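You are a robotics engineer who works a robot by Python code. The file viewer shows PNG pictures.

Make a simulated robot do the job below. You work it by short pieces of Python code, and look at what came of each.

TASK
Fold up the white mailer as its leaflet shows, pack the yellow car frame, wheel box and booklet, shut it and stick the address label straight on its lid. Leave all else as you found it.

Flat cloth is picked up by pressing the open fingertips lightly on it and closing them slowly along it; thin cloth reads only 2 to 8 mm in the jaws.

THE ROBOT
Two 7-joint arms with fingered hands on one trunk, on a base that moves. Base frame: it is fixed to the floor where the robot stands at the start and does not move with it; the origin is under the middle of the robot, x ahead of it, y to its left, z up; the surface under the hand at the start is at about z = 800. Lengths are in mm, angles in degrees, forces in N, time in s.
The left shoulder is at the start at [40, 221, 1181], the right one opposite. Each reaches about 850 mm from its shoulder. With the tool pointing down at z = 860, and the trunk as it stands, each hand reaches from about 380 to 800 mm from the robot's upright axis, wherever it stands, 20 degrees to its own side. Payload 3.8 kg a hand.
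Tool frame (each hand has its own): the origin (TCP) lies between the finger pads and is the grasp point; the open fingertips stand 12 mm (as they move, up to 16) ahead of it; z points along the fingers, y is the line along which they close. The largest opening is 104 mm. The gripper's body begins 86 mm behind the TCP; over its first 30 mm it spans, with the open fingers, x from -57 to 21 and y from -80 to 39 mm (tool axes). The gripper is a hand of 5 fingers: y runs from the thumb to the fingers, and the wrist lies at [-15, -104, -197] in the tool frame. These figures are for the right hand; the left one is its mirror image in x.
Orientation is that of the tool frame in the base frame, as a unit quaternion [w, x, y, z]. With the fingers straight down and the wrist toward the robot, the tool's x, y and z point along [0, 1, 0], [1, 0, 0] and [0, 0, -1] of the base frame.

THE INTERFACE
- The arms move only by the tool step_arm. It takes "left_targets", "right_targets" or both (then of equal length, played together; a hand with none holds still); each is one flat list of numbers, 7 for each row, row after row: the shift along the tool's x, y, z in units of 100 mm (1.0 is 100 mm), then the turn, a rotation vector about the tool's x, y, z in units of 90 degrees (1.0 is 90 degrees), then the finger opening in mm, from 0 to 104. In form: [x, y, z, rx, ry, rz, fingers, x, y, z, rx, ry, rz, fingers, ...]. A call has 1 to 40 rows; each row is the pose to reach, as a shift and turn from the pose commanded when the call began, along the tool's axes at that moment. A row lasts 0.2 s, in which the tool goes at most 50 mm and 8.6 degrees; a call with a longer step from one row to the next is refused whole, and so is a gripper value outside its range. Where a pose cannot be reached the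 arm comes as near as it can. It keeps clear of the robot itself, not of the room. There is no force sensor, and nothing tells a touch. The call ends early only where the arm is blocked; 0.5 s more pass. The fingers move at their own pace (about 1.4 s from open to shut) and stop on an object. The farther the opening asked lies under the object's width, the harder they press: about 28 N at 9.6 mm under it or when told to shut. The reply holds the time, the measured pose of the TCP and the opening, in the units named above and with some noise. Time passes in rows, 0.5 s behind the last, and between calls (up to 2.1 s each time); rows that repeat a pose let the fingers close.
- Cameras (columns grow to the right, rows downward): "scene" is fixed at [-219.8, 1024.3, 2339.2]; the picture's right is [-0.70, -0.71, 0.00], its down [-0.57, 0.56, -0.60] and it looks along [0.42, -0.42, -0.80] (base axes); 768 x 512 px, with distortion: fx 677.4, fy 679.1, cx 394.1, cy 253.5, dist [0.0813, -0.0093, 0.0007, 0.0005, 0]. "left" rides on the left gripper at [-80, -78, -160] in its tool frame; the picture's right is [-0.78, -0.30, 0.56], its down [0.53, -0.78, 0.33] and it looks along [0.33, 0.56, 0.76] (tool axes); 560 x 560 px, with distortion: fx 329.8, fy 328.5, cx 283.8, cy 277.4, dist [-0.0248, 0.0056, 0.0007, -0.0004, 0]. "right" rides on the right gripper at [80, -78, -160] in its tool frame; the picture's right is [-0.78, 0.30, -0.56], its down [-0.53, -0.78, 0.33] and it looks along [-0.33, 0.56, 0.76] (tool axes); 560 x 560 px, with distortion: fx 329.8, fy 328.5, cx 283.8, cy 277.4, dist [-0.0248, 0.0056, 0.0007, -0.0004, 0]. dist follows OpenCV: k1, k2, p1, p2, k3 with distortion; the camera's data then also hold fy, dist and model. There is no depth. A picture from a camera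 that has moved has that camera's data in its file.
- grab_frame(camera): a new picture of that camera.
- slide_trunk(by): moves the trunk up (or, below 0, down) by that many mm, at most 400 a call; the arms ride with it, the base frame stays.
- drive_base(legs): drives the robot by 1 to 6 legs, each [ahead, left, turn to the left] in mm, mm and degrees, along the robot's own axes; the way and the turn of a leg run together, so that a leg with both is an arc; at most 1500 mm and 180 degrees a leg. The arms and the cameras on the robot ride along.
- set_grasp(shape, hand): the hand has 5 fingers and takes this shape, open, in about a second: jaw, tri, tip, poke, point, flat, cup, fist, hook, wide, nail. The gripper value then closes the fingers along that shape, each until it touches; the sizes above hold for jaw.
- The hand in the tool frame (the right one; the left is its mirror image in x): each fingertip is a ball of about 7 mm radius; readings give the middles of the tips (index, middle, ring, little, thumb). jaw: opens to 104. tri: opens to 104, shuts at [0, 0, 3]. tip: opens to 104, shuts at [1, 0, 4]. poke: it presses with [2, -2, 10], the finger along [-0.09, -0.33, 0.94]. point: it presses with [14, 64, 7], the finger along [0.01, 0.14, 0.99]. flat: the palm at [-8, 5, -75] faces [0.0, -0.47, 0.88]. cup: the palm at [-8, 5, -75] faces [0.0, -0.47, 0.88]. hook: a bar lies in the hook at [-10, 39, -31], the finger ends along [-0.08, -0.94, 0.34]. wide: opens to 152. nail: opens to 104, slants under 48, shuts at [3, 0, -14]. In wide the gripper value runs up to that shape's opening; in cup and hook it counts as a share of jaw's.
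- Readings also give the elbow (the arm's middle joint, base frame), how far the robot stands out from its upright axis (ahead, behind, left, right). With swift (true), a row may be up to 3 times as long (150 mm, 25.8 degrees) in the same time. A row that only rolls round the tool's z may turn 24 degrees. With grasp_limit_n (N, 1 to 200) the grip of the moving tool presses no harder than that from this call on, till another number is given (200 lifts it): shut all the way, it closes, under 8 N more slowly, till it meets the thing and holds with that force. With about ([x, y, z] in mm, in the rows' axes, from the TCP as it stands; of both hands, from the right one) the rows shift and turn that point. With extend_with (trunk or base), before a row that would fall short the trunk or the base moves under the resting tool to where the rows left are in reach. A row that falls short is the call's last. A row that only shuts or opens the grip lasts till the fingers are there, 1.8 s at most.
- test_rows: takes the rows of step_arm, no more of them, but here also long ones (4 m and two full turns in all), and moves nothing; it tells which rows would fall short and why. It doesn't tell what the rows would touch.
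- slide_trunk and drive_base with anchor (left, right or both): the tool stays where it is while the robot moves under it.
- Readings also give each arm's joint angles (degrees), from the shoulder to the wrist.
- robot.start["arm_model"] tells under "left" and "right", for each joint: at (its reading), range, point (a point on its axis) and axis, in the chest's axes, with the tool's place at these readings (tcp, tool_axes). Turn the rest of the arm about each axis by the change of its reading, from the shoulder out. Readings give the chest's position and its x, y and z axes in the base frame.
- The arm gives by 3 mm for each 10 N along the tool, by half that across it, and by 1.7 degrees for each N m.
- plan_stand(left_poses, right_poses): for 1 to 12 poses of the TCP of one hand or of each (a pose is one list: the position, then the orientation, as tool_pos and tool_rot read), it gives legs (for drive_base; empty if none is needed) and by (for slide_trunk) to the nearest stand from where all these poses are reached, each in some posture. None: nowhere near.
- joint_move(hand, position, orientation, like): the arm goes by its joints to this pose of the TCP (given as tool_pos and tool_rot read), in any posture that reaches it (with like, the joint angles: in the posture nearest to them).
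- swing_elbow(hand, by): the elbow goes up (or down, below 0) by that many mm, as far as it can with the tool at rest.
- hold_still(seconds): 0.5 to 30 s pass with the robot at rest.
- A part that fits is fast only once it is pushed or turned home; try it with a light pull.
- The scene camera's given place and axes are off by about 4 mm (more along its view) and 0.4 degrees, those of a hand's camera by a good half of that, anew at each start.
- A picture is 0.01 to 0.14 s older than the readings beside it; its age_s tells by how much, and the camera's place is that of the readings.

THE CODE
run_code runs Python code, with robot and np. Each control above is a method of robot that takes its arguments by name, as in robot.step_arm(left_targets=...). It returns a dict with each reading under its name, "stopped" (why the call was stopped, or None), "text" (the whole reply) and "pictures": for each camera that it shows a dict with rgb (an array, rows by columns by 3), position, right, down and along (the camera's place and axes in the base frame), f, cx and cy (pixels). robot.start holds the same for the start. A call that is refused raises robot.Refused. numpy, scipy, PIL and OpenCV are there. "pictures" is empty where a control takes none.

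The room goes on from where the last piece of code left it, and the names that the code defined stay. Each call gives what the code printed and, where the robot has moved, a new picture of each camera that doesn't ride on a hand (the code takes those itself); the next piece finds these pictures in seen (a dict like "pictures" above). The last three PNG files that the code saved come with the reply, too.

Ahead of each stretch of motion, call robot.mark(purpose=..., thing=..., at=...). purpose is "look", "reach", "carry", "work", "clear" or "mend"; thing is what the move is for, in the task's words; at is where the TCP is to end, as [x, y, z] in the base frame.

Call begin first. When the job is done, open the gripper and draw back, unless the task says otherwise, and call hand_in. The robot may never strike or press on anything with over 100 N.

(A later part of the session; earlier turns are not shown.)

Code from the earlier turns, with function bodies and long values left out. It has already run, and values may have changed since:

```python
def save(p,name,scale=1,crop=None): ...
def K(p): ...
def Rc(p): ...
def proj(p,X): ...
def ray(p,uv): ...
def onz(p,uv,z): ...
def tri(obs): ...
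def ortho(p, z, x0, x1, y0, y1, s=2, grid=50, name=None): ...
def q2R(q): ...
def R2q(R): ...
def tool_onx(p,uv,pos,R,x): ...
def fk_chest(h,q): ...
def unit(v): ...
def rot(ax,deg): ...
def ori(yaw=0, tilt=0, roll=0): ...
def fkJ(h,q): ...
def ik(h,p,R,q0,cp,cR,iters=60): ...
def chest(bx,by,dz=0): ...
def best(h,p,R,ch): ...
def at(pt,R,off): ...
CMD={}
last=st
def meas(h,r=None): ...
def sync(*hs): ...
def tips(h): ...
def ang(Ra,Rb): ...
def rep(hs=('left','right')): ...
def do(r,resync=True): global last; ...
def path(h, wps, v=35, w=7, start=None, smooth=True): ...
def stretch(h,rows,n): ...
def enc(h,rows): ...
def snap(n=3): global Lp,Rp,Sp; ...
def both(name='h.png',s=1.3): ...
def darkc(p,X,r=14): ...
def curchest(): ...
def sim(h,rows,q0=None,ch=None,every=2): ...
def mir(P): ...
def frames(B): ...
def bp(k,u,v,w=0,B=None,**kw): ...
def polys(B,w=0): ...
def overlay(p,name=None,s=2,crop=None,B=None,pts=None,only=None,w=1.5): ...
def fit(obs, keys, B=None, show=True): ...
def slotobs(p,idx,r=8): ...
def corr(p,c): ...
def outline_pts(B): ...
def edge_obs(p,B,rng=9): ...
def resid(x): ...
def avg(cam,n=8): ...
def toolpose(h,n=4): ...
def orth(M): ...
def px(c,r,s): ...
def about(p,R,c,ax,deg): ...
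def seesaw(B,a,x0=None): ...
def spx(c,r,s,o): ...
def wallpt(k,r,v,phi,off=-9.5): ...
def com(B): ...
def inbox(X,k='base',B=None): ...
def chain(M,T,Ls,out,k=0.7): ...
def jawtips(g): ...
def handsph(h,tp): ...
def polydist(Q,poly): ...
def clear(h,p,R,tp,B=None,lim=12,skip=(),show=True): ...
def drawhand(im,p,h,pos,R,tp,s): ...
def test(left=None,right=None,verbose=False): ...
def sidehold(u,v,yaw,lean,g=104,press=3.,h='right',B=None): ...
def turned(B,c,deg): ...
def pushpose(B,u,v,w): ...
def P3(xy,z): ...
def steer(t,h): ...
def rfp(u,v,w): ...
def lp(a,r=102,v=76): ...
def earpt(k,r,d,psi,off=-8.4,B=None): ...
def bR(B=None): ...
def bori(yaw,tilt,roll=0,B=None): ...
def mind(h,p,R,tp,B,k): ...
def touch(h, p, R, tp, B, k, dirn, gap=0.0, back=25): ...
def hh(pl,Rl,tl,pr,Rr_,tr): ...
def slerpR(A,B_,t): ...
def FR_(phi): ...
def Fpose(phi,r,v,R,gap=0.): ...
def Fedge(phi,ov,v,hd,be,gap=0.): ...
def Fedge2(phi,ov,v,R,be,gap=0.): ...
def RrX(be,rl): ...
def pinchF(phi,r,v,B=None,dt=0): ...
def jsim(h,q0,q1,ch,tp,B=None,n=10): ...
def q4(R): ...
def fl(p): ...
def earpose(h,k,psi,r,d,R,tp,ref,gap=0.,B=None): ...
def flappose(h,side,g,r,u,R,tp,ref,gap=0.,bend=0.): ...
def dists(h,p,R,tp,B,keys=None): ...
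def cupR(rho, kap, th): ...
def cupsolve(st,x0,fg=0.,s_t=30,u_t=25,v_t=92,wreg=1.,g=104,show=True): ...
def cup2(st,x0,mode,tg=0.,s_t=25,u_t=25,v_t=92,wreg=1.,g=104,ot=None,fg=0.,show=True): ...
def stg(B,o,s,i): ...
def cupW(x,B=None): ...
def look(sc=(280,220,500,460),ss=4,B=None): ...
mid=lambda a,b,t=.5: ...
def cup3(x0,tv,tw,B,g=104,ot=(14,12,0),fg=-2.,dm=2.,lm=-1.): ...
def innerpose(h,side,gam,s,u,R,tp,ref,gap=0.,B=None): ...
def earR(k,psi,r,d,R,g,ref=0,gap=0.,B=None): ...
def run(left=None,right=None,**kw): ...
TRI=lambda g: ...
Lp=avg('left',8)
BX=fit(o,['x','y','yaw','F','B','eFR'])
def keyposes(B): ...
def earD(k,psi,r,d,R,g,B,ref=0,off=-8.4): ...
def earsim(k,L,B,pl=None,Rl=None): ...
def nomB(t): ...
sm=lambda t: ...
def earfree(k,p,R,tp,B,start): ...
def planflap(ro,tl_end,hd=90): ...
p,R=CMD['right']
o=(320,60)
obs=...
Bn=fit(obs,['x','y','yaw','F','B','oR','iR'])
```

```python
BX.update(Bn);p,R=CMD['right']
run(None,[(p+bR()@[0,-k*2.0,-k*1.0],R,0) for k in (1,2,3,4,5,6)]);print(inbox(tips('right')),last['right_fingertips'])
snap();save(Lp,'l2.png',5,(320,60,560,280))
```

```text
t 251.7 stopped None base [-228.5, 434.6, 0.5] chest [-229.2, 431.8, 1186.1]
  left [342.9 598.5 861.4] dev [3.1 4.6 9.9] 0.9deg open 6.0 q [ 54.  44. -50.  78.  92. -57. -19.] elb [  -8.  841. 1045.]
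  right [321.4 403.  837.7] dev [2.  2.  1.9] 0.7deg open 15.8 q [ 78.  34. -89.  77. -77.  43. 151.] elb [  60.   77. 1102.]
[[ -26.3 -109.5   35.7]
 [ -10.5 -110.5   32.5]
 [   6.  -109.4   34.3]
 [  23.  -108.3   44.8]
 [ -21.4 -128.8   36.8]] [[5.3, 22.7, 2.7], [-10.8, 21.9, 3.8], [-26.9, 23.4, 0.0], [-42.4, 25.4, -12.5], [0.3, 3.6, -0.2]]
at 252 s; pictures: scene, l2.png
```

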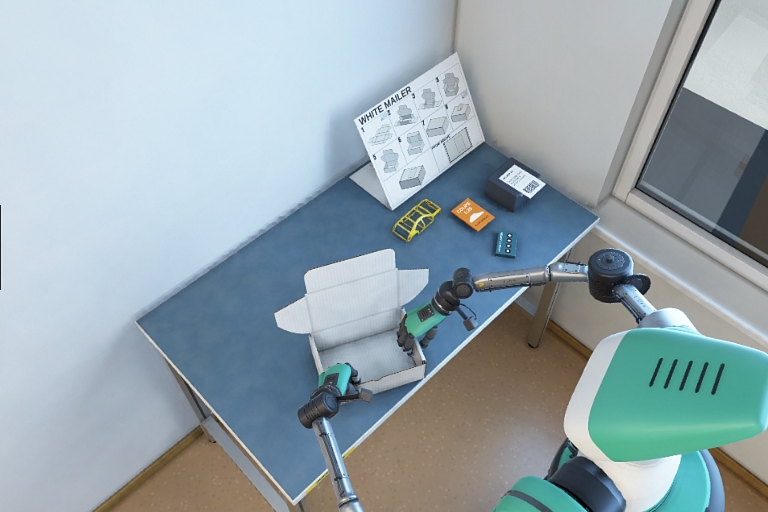

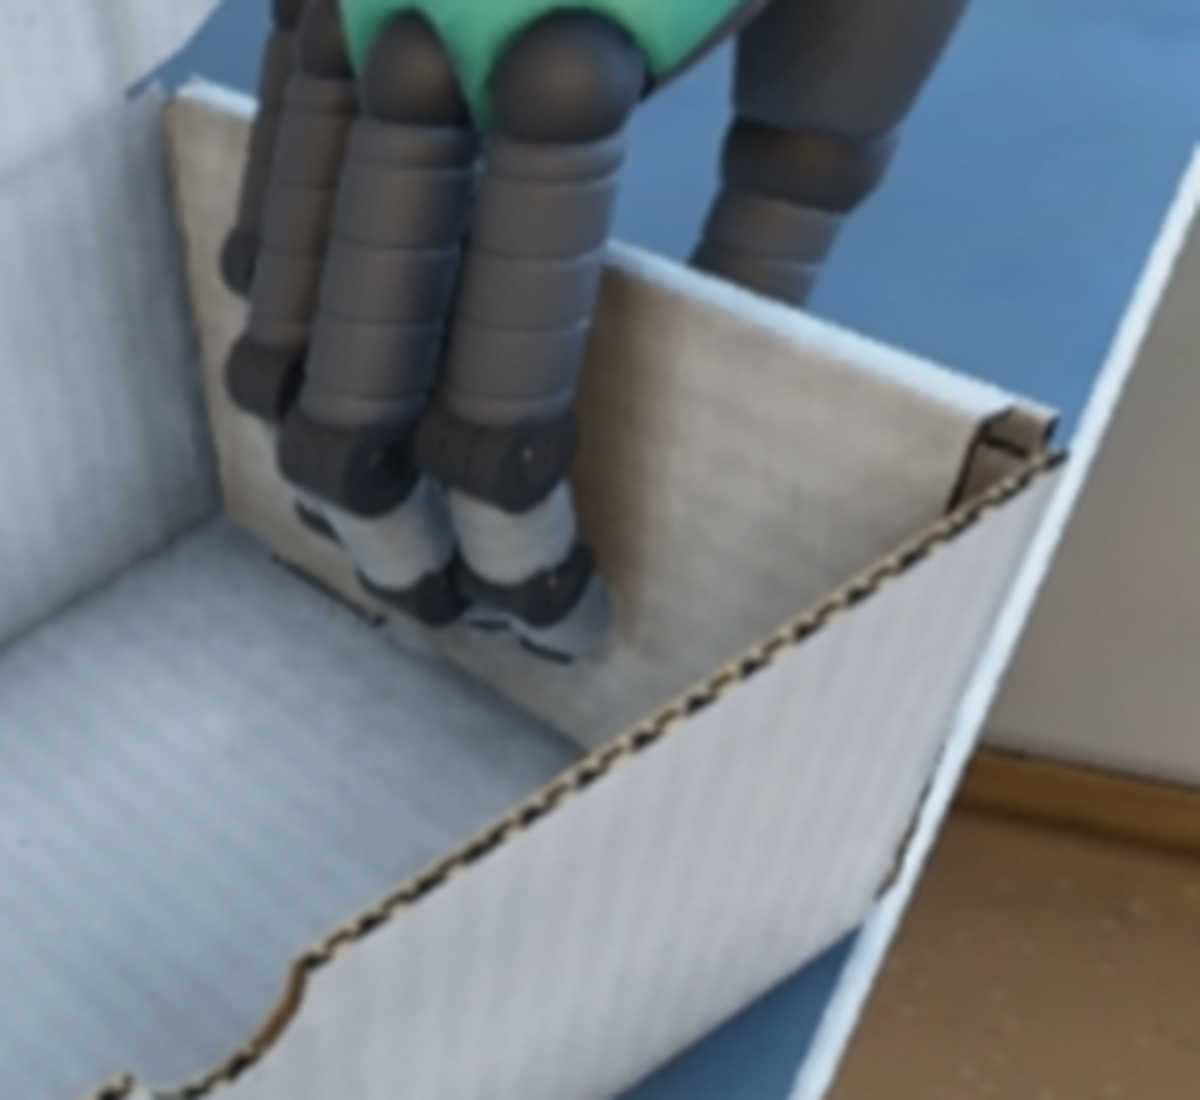

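```python
BX.update(oR=90,sR=90,iR=90,eFR=90,eBR=90)
Bt={**BX,'x':450,'y':355,'yaw':0,'lid':0}
cp,cR=curchest();ch=(cp+[180,-150,0],cR)
def xf(p,R,B0,B1):
    M=bR(B1)@bR(B0).T;return M@(p-[B0['x'],B0['y'],0])+[B1['x'],B1['y'],0],M@R
K=[('Lp','left',*xf(*meas('left'),BX,Bt)),('Rp','right',*xf(*meas('right'),BX,Bt)),
('dR0','right',bp('base',140,-180,168,B=Bt),bori(0,15,75,Bt)),('dR1','right',bp('base',85,-50,168,B=Bt),bori(0,10,75,Bt)),
('dL0','left',bp('base',140,180,168,B=Bt),bori(0,15,-75,Bt)),('dL1','left',bp('base',85,50,168,B=Bt),bori(0,10,-75,Bt)),
('car','right',np.array([635,85,820.]),ori(0,0,0)),('carP','right',bp('base',35,0,25,B=Bt),ori(0,0,0)),('wheel','right',np.array([390,-30,815.]),ori(35,0,0)),('book','right',np.array([540,-45,815.]),ori(90,0,0)),
('lab','right',np.array([440,-185,880.]),ori(0,80,0)),('labP','right',bp('base',-50,0,100,B=Bt),ori(0,70,0)),('tuck','right',bp('base',-70,-20,110,B=Bt),ori(0,45,0))]
for nm,h,p,R in K:
    q,e,m,P=best(h,p,R,ch);print(nm,'e%.0f m%.0f r%.0f'%(e,m,np.linalg.norm((P[5]-ch[0])[:2])),q.round())
```

```text
Lp e0 m14 r392 [ 18.  63. -37. 130.  40. -48.  50.]
Rp e0 m46 r545 [ 59.  36. -63.  84.  97. -69. -53.]
dR0 e0 m55 r556 [ 41.  44. -44.  89.  92. -12.  39.]
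dR1 e0 m45 r472 [ 34.  30. -41.  99.  45. -21.  75.]
dL0 e0 m59 r640 [ 30.  37. -10.  77. 105. -41.  11.]
dL1 e0 m47 r537 [ 22.  34. -16.  97.  85. -33.  31.]
car e0 m50 r617 [ 61.  27. -56.  62.  38. -56.  32.]
carP e0 m33 r434 [ 62.  10. -76.  83.  21. -80.  71.]
wheel e0 m32 r528 [ 13.  80. -31. 112.  79. -35. -11.]
book e1 m9 r741 [  75.   25.  -48.   11.   90.  -89. -110.]
lab e0 m53 r556 [-13.  31.  13.  81.  16.  49.  21.]
labP e0 m33 r235 [ 14.  10. -67.  96. -97. -68.  96.]
tuck e0 m27 r219 [ 12.  11. -62. 117. -63. -71.  66.]
at 252 s; pictures: none, as the robot has not moved
```

```python
pl,Rl=meas('left');pr,Rr0=meas('right')
B0=dict(BX);base0=np.array(last['robot x, y, heading'])
robot.mark(purpose='carry',thing='white mailer',at=fl(pr+[180,-150,2]))
run([(pl+[0,0,-2],CMD['left'][1],0),(pl+[0,0,2],CMD['left'][1],0)],[(pr+[0,0,-1],CMD['right'][1],0),(pr+[0,0,1],CMD['right'][1],0)])
gl0=meas('left');gr0=meas('right')
do(robot.drive_base(legs=[[179,-151,0]]));rep()
d=(meas('left')[0]-gl0[0]+meas('right')[0]-gr0[0])/2;print(d)
BX.update(x=B0['x']+d[0],y=B0['y']+d[1]);look((300,150,550,360))
```

```text
t 252.5 stopped None base [-228.5, 434.4, 0.4] chest [-228.0, 433.0, 1186.0]
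  left [343.5 600.5 863.3] dev [ 0.6  2.  -0.1] 0.2deg open 5.1 q [ 54.  43. -50.  77.  92. -58. -20.] elb [  -9.  841. 1045.]
  right [322.2 404.9 837.6] dev [ 0.8  1.9 -1.1] 0.6deg open 15.8 q [ 78.  33. -89.  77. -77.  43. 151.] elb [  62.   78. 1100.]
t 255.2 stopped None base [-51.9, 281.6, 0.7] chest [-49.9, 282.8, 1186.2]
  left [523.1 451.9 862.6] dev [0. 0. 0.] 0.0deg open 4.2 q [ 54.  43. -50.  77.  92. -58. -19.] elb [ 168.  689. 1043.]
  right [502.  255.9 838.9] dev [0. 0. 0.] 0.0deg open 14.7 q [ 78.  33. -89.  77. -77.  44. 151.] elb [ 240.  -72. 1102.]
[ 179.7 -148.8    0.3]
at 255 s; pictures: scene, s.png, l.png, r.png
```

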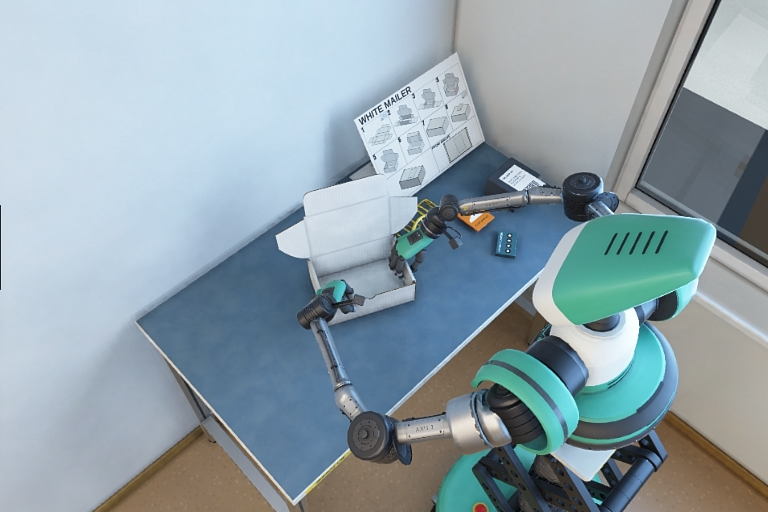

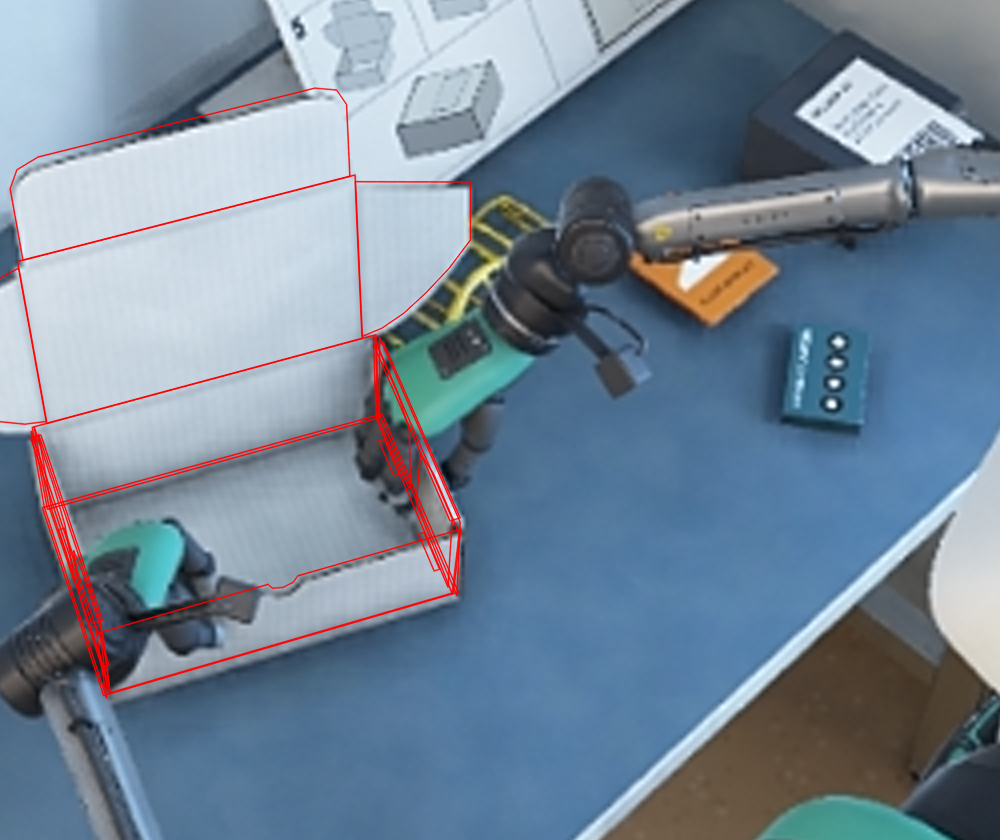

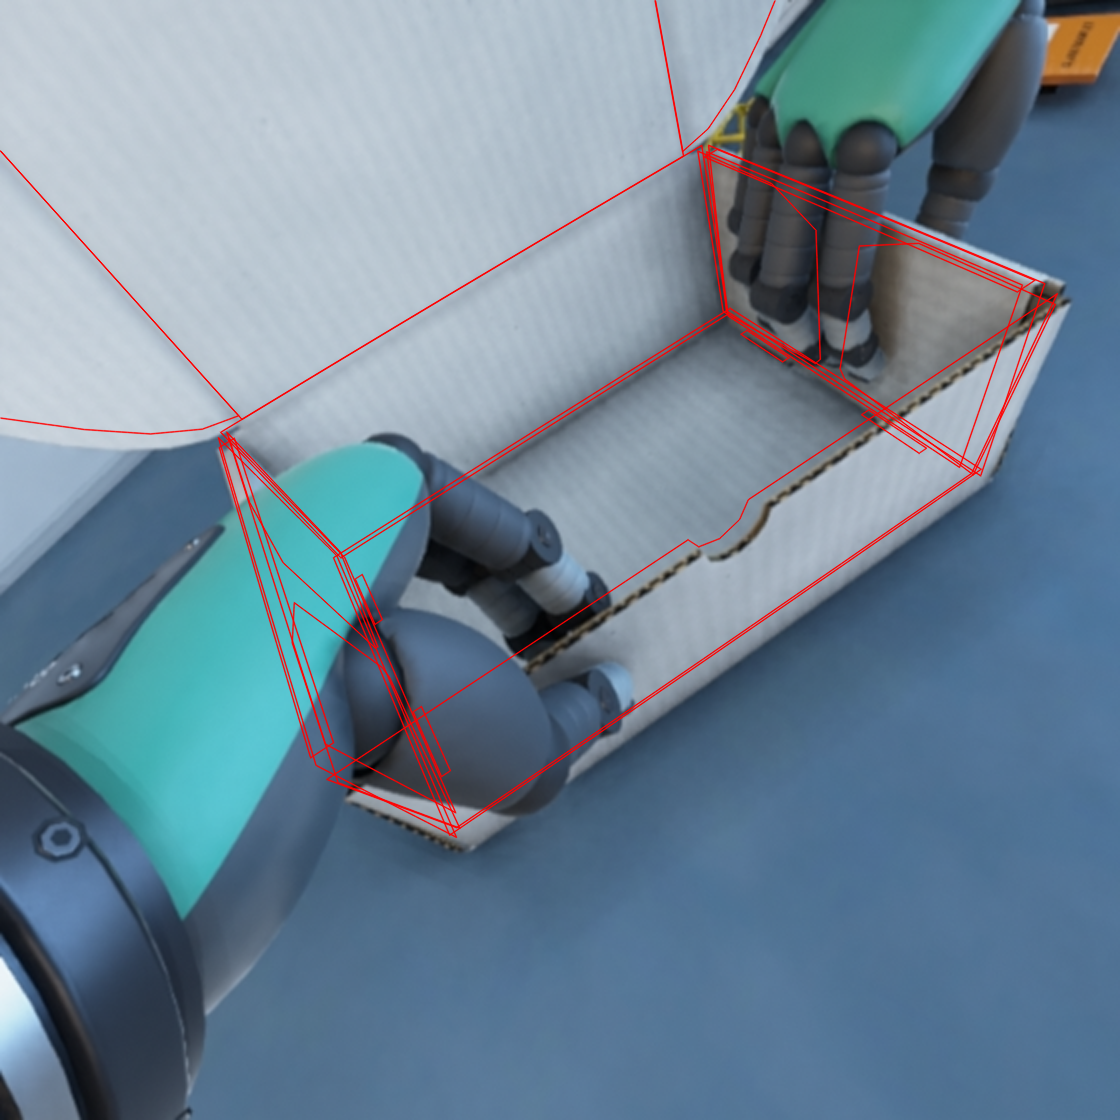

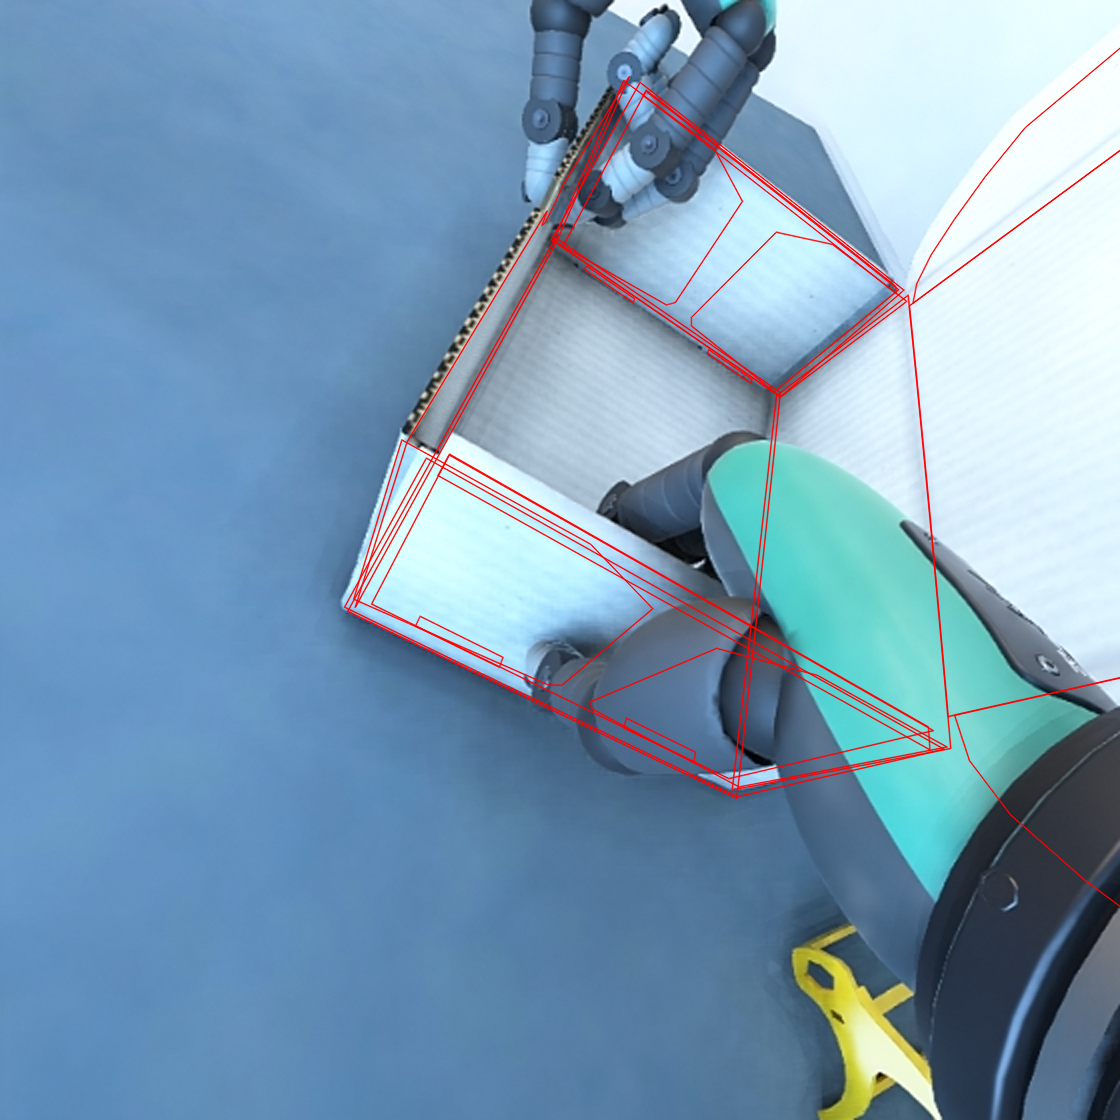

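```python
B0={**BX,'x':BX['x']-3,'yaw':-25.8};Bt={**BX,'x':455,'y':358,'yaw':0}
n=9;Lr=[];Rr=[]
for i in range(1,n+1):
    t=i/n;t=.4*t+.6*sm(t);B={**B0,**{k:B0[k]+(Bt[k]-B0[k])*t for k in('x','y','yaw')}}
    Lr.append((*xf(*CMD['left'],B0,B),0));Rr.append((*xf(*CMD['right'],B0,B),0))
test(Lr,Rr);sim('left',Lr,every=3);sim('right',Rr,every=3);
```

```text
left 9 rows: every row is in reach
right 9 rows: every row is in reach
   0 p [513. 450. 863.] e0 m59 [ 53.  45. -51.  81.  91. -56. -16.] elb [ 160.  698. 1045.] wr [ 470.  586. 1035.]
   3 p [456. 438. 863.] e0 m41 [ 47.  58. -54. 103.  79. -45.   9.] elb [ 114.  740. 1060.] wr [ 392.  565. 1035.]
   6 p [395. 422. 863.] e0 m22 [ 39.  67. -54. 122.  54. -41.  43.] elb [  75.  763. 1076.] wr [ 308.  535. 1035.]
   8 p [371. 414. 863.] e0 m15 [ 34.  68. -53. 129.  43. -43.  56.] elb [  62.  768. 1077.] wr [ 276.  521. 1035.]
   0 p [497. 253. 839.] e0 m24 [ 78.  34. -90.  77. -75.  44. 148.] elb [ 240.  -73. 1103.] wr [ 485.  132. 1027.]
   3 p [473. 241. 839.] e0 m35 [ 77.  36. -89.  79. -70.  49. 137.] elb [ 233.  -84. 1102.] wr [ 481.  120. 1027.]
   6 p [447. 232. 839.] e0 m45 [ 76.  37. -87.  80. -67.  56. 127.] elb [ 229.  -90. 1099.] wr [ 477.  114. 1027.]
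   8 p [437. 229. 839.] e0 m49 [ 76.  38. -87.  81. -66.  58. 123.] elb [ 227.  -91. 1098.] wr [ 476.  113. 1027.]
at 255 s; pictures: scene
```

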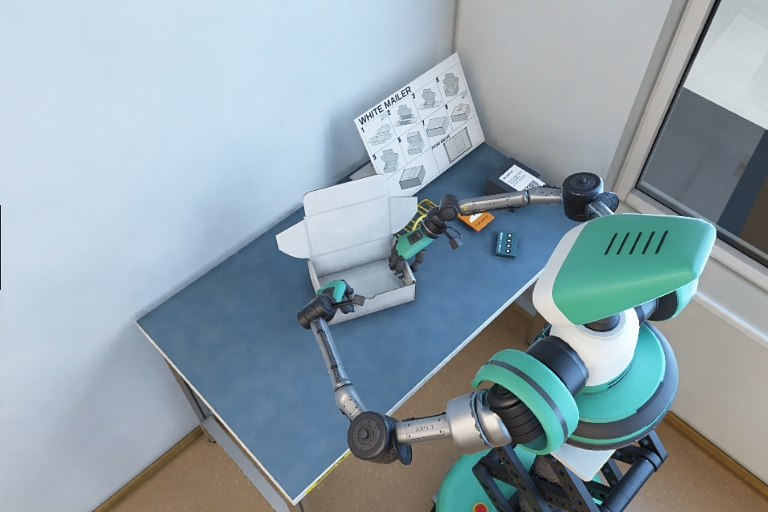

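```python
robot.mark(purpose='carry',thing='white mailer',at=fl(Rr[-1][0]))
pl,Rl,_=Lr[-1];pr,Rr0,_=Rr[-1]
Lr+=[(pl+[1,0,-5],Rl,0),(pl+[2,0,-10],Rl,0),(pl+[3,0,-15],Rl,0),(pl+[3,0,-15],Rl,0)]
Rr+=[(pr+[0,1,-1],Rr0,0),(pr+[0,3,-1],Rr0,30),(pr+[0,6,1],Rr0,44),(pr+[0,8,6],Rr0,44)]
run(Lr,Rr);BX.update(Bt);look((300,190,550,400));save(Lp,'l2.png',4,(300,40,560,300))
```

```text
t 259.0 stopped None base [-52.0, 281.6, 0.7] chest [-51.8, 282.2, 1185.9]
  left [372.2 414.2 860.4] dev [-1.5 -0.2 12.8] 1.2deg open 5.0 q [ 29.  67. -48. 128.  43. -42.  53.] elb [  58.  765. 1068.]
  right [434.1 236.4 846.3] dev [-2.9 -0.4  1.4] 0.3deg open 45.1 q [ 76.  37. -85.  82. -68.  59. 125.] elb [ 230.  -86. 1098.]
at 259 s; pictures: scene, l.png, r.png, l2.png
```

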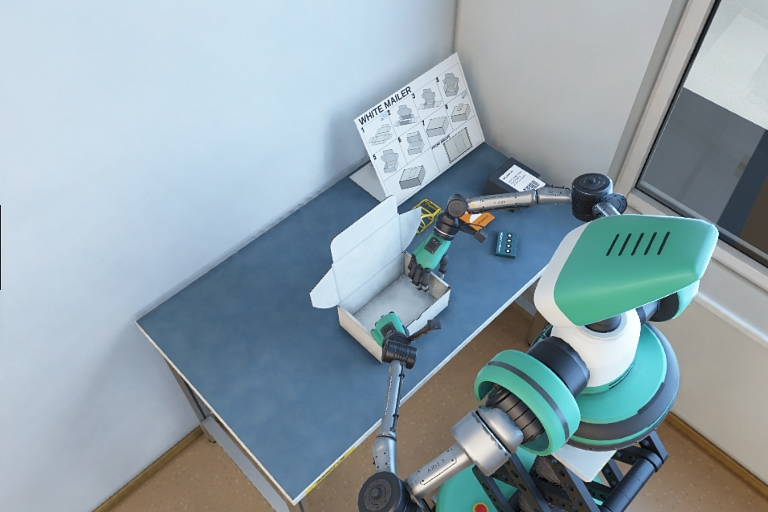

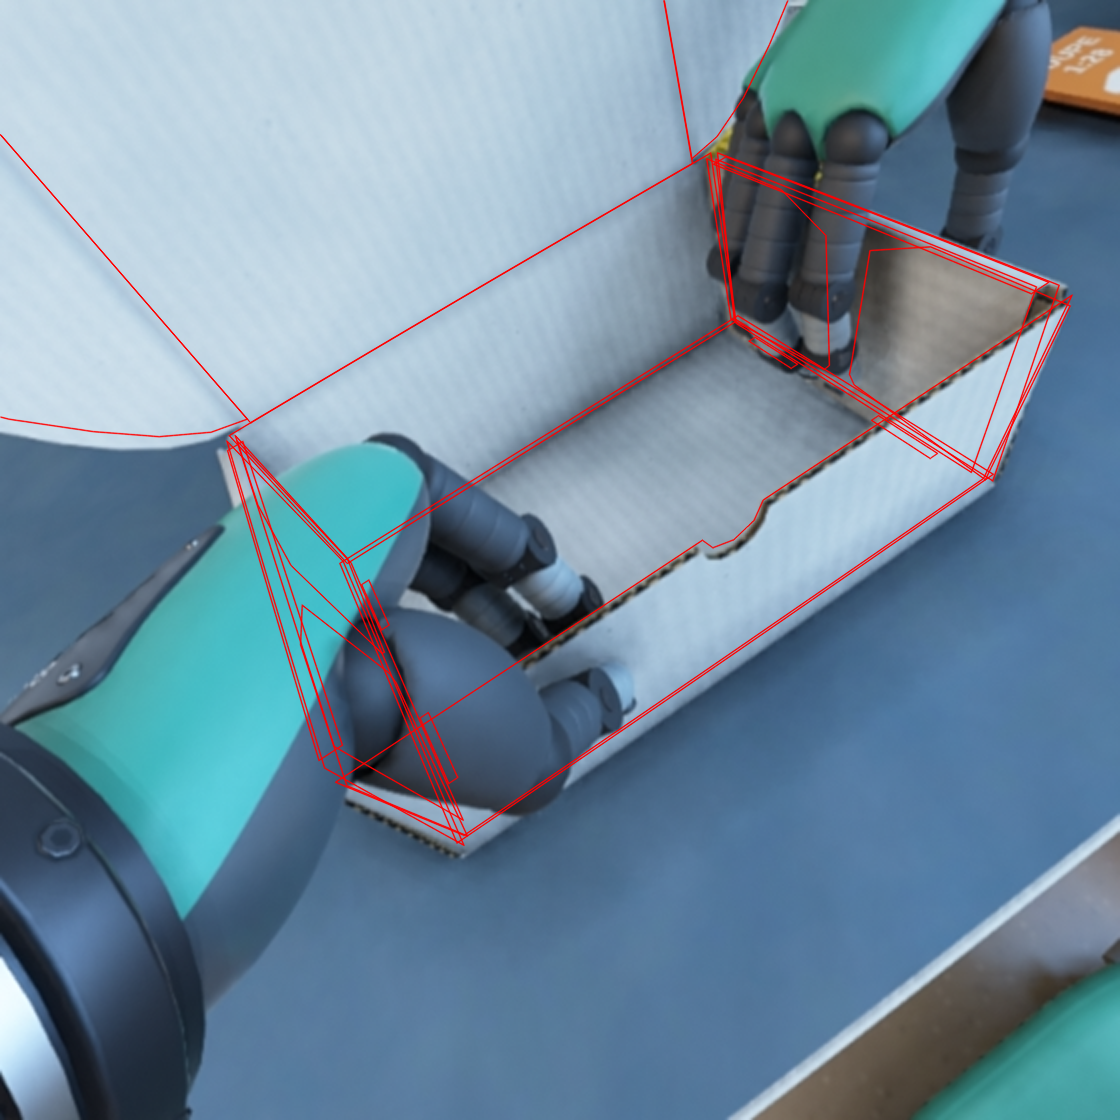

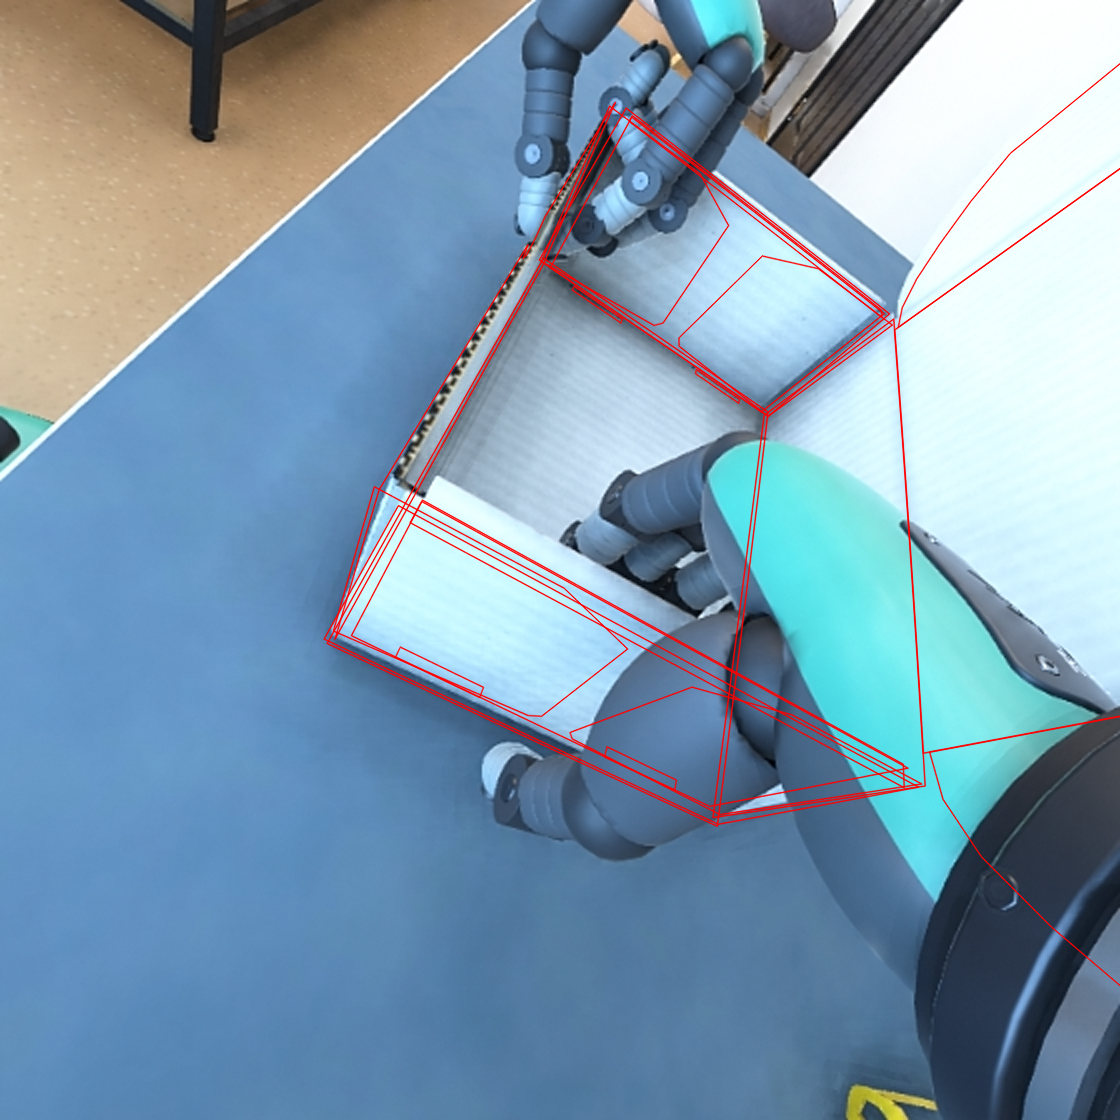

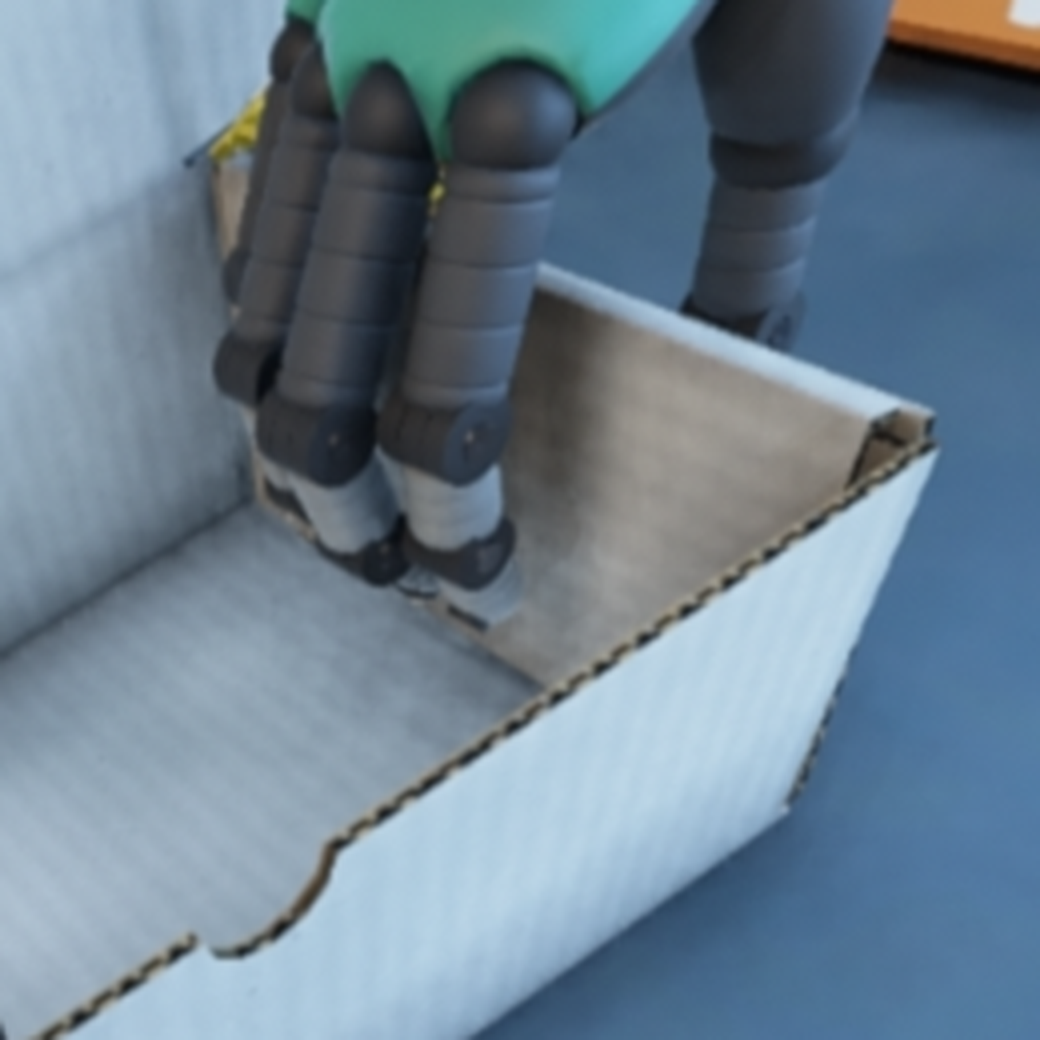

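```python
overlay(Sp,'s.png',5,(295,185,465,375));save(Sp,'s2.png',5,(295,185,465,375))
```

```text
at 259 s; pictures: s.png, s2.png
```

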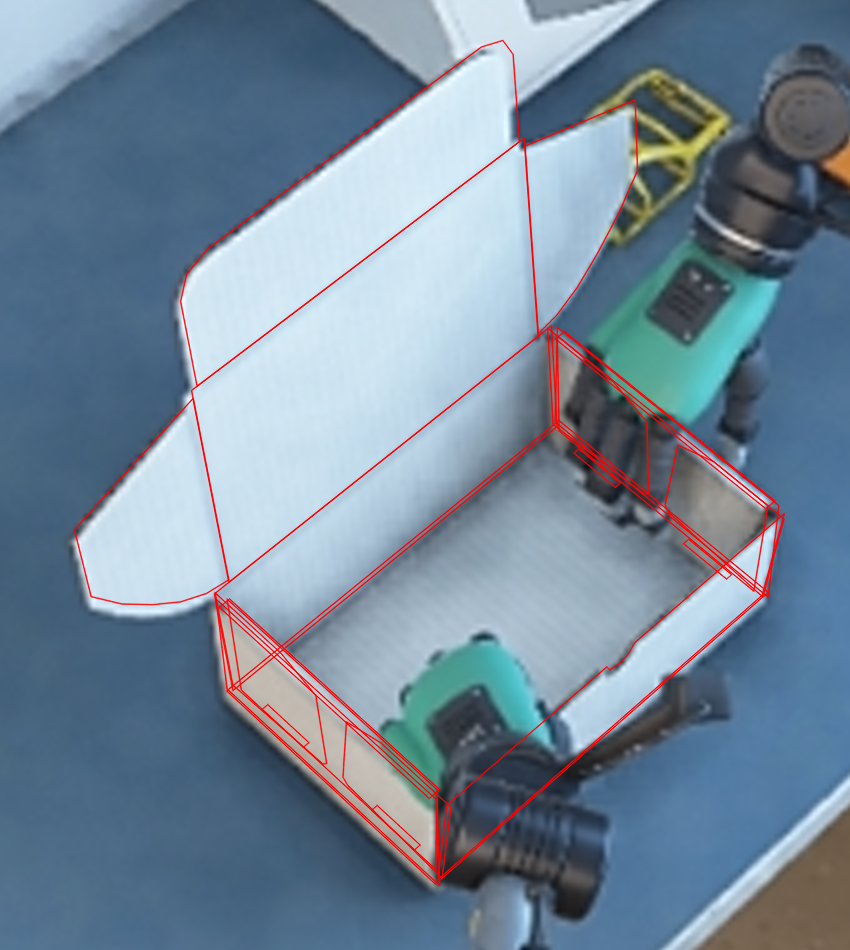

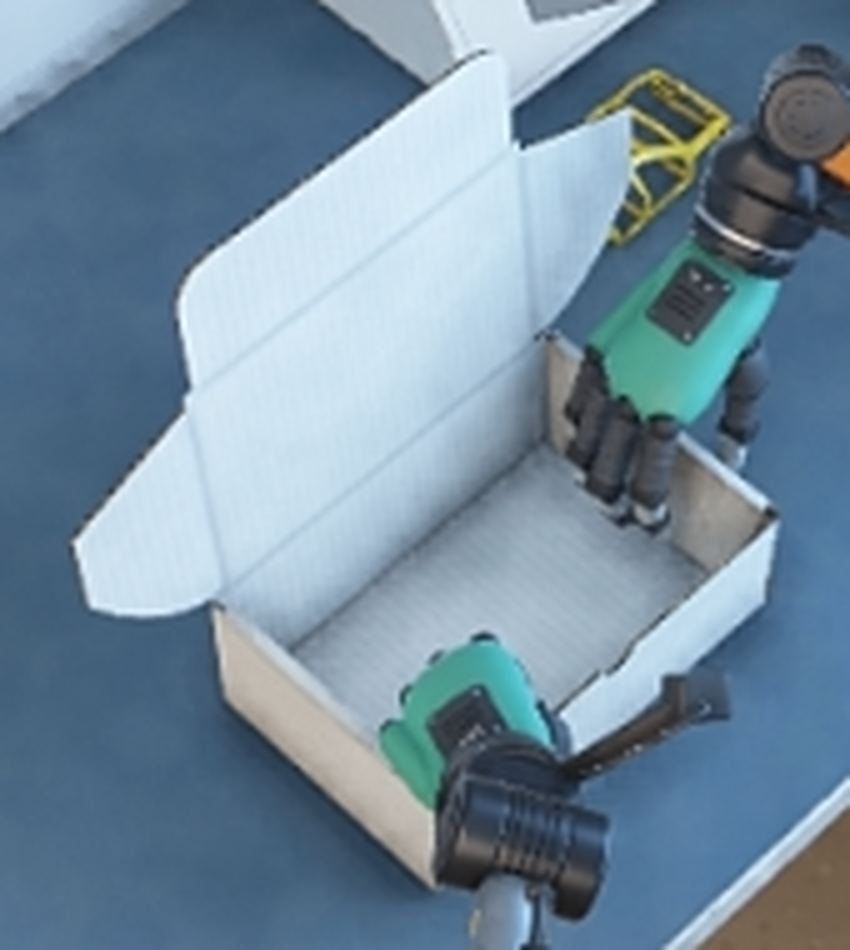

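```python
o=(295,185)
obs=[(Sp,'dR',(289.5,-190.5),spx(630,110,5,o)),(Sp,'dL',(289.5,190.5),spx(76,543,5,o)),(Sp,'dL',(235.5,190.5),spx(90,607,5,o)),(Sp,'base',(-81,125.5,-1),spx(437,889,5,o)),(Sp,'base',(81,125.5,-1),spx(222,698,5,o)),(Sp,'base',(-81,-125.5,-1),spx(768,598,5,o)),(Sp,'F',(-167.5,-121.5),spx(778,518,5,o)),
(Lp,'F',(-167.5,10),px(698,549,2)),(Lp,'F',(-167.5,-10),px(768,504,2)),(Lp,'F',(-167.5,-121.5),px(1067,302,2)),(Lp,'base',(-81,-125.5,-1),px(996,484,2)),(Lp,'base',(-81,125.5,-1),px(465,857,2)),(Lp,'lid',(167.5,-111.5),px(694,162,2)),
(Rp,'F',(-167.5,-121.5),px(397,479,2)),(Rp,'base',(-81,-125.5,-1),px(332,628,2)),(Rp,'lid',(167.5,111.5),px(898,322,2))]
Bn=fit(obs,['x','y','yaw','F','B','lid']);BX.update(Bn)
def dustpose(h,psi,r,d,R,g,ref=4,B=None,off=-9.4):
    k='dR' if h=='right' else 'dL';sv=-1 if h=='right' else 1;B={**(B or BX),k:psi};t=jawtips(g)
    tl=np.array(t,float)*([-1,1,1] if h=='left' else 1)
    return at(bp(k,167.5+r,sv*(111.5+d),off,B=B),R,tl[ref]),R,t,B
def dustsim(h,L,oth=None):
    W=[];s=1 if h=='right' else -1
    for psi,r,d,g,hd,tl,ro in L:
        R=bori(s*hd,tl,s*ro);p,R,t,B=dustpose(h,psi,r,d,R,g);W.append((p,R,g))
        x=''
        if oth: x=hh(*oth,p,R,t) if h=='right' else hh(p,R,t,*oth)
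        print(psi,inbox(p).round(),clear(h,p,R,t,B,lim=15,show=False),x)
    return W
DL=[(0,85,62,90,0,10,78),(25,85,62,90,0,10,78),(50,85,62,90,0,10,78),(75,85,62,90,0,8,78),(100,85,60,90,0,6,78),(125,85,58,76,0,4,78),(150,85,56,48,0,2,78),(172,85,54,16,0,0,78)]
WD=dustsim('right',DL,(*meas('left'),TRI(3)))
```

```text
{'x': 453.7, 'y': 361.0, 'yaw': 0.5, 'F': 86.0, 'B': 87.0, 'lid': 0.1} res [ 0.8 -0.8  0.  -0.3  0.2 -0.1 -0.3  1.2 -0.2  0.2  0.  -0.   0.5 -0.5 -0.6 -1.4 -5.3  0.7 -1.1 -1.9 -1.6 -0.9 -4.7  1.  -4.   2.6 -6.3  1.7 -5.   5.8 -3.6
  0.6]
0 [ 149. -185.  175.] {'dR': ('thumb2', -9)} (262, 'index1', 'thumb3')
25 [ 122. -183.  176.] {'dR': ('thumb2', 0)} (247, 'index1', 'thumb3')
50 [  98. -170.  177.] {'dR': ('thumb3', 0)} (226, 'index1', 'thumb3')
75 [  82. -146.  178.] {'dR': ('thumb3', 0)} (202, 'index1', 'thumb3')
100 [  79. -118.  178.] {'dR': ('thumb3', 0)} (179, 'index1', 'thumb3')
125 [ 81. -92. 177.] {'dR': ('thumb3', 0)} (162, 'index1', 'thumb3')
150 [ 83. -71. 175.] {'dR': ('thumb3', 0)} (157, 'index1', 'thumb3')
172 [ 87. -62. 174.] {'lid': ('index3', 5), 'dR': ('thumb3', 0)} (164, 'index1', 'thumb3')
at 259 s; pictures: none, as the robot has not moved
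```

```python
pr,Rr0=CMD['right'];R1=WD[0][1]
W=[(pr+[0,-2,64],slerpR(Rr0,R1,.04),60,30),(bp('base',5,-190,135),slerpR(Rr0,R1,.3),90,35),(bp('base',70,-245,162),slerpR(Rr0,R1,.68),90,35),(WD[0][0]+bR()@[8,-42,0],R1,90,30),(WD[0][0]+bR()@[14,-2,0],R1,90,18)]
Rr=path('right',W,w=8)
for p,R,g in Rr: print(inbox(p).round(),g,clear('right',p,R,jawtips(g),lim=15,show=False))
test(None,Rr);q=sim('right',Rr,every=3);sim('right',WD,q0=q);
```

```text
[ -18. -125.   74.] 60 {}
[ -18. -126.  103.] 60 {}
[ -12. -141.  114.] 90 {}
[  -6. -158.  121.] 90 {}
[  -0. -176.  129.] 90 {'dR': ('little1', 6)}
[   7. -192.  136.] 90 {'dR': ('little1', -4)}
[  19. -202.  141.] 90 {'dR': ('ring2', -6)}
[  31. -212.  146.] 90 {'dR': ('ring3', -6)}
[  43. -222.  151.] 90 {'dR': ('middle3', -4)}
[  55. -233.  156.] 90 {'dR': ('index3', 5)}
[  67. -243.  161.] 90 {}
[  85. -242.  164.] 90 {}
[ 104. -238.  167.] 90 {}
[ 123. -234.  170.] 90 {}
[ 143. -230.  173.] 90 {}
[ 157. -222.  175.] 90 {}
[ 160. -205.  175.] 90 {'dR': ('thumb3', 10)}
[ 163. -187.  175.] 90 {'dR': ('thumb2', 5)}
right 18 rows: every row is in reach
   0 p [437. 236. 875.] e0 m45 [ 78.  38. -84.  83. -66.  60. 127.] elb [ 227.  -95. 1108.] wr [ 476.  116. 1060.]
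   3 p [449. 203. 923.] e0 m41 [ 79.  46. -82.  84. -53.  59. 131.] elb [ 205. -128. 1120.] wr [ 481.   47. 1081.]
   6 p [475. 159. 942.] e0 m39 [ 75.  53. -80.  80. -37.  54. 133.] elb [ 179. -153. 1116.] wr [ 480.  -32. 1058.]
   9 p [511. 129. 957.] e0 m35 [ 73.  56. -82.  76. -20.  48. 137.] elb [ 166. -163. 1113.] wr [ 474.  -79. 1032.]
   12 p [560. 124. 968.] e0 m32 [ 74.  55. -87.  74.  -2.  35. 140.] elb [ 170. -160. 1112.] wr [ 471.  -77. 1009.]
   15 p [613. 140. 976.] e0 m36 [ 75.  51. -90.  74.  22.  20. 136.] elb [ 186. -144. 1109.] wr [477. -37. 998.]
   17 p [618. 175. 976.] e0 m42 [ 77.  47. -92.  75.  30.  16. 130.] elb [ 200. -130. 1108.] wr [482.  -1. 998.]
   0 p [604. 177. 976.] e0 m46 [ 75.  49. -91.  79.  33.  15. 126.] elb [ 191. -139. 1107.] wr [468.   1. 998.]
   2 p [553. 192. 979.] e0 m50 [ 65.  56. -79.  94.  40.   7. 112.] elb [ 155. -163. 1089.] wr [ 417.   15. 1001.]
   4 p [534. 243. 979.] e0 m48 [ 64.  52. -79.  96.  43.   3. 107.] elb [ 167. -149. 1080.] wr [ 411.   58. 1003.]
   6 p [538. 290. 977.] e0 m52 [ 71.  45. -87.  92.  47.   5. 107.] elb [ 198. -123. 1088.] wr [ 428.   97. 1002.]
   7 p [541. 300. 975.] e0 m53 [ 77.  43. -94.  89.  47.   8. 110.] elb [ 212. -114. 1103.] wr [ 438.  103. 1002.]
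at 259 s; pictures: scene
```

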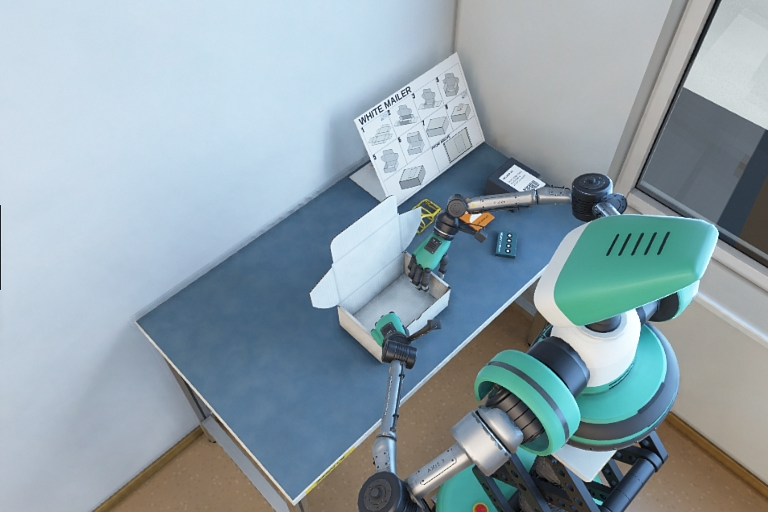

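```python
W=[(pr+[0,-2,64],slerpR(Rr0,R1,.04),50,30),(bp('base',-18,-205,135),slerpR(Rr0,R1,.28),50,35),(bp('base',50,-265,162),slerpR(Rr0,R1,.66),90,35),(WD[0][0]+bR()@[8,-42,0],R1,90,30),(WD[0][0]+bR()@[14,-2,0],R1,90,18)]
Rr=path('right',W,w=8)
print([clear('right',p,R,jawtips(g),lim=12,show=False) for p,R,g in Rr])
R2=path('right',[(*w,13) for w in WD[:3]],start=Rr[-1][:2]);R2=[(p,R,90) for p,R,g in R2]
if test(None,Rr+R2):
    robot.mark(purpose='reach',thing='right dust flap of the lid',at=fl(Rr[-1][0]));run(None,Rr,quiet=True)
    robot.mark(purpose='work',thing='right dust flap of the lid',at=fl(R2[-1][0]));run(None,R2)
    BX['dR']=50;look((295,165,525,375))
```

```text
[{}, {}, {}, {}, {}, {}, {}, {}, {}, {}, {}, {}, {}, {}, {}, {}, {'dR': ('thumb3', 10)}, {'dR': ('thumb2', 5)}]
right 24 rows: every row is in reach
t 264.8 stopped None base [-52.0, 281.6, 0.7] chest [-51.8, 282.4, 1186.2]
  left [371.8 414.5 861.5] dev [-1.9  0.1 13.9] 1.4deg open 5.0 q [ 29.  67. -48. 128.  42. -42.  54.] elb [  58.  765. 1068.]
  right [551.7 189.3 981.3] dev [-1.4 -2.5  2.7] 0.2deg open 92.5 q [ 56.  55. -68.  95.  -3.   6. 151.] elb [ 147. -160. 1070.]
at 265 s; pictures: scene, s.png, l.png, r.png
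```

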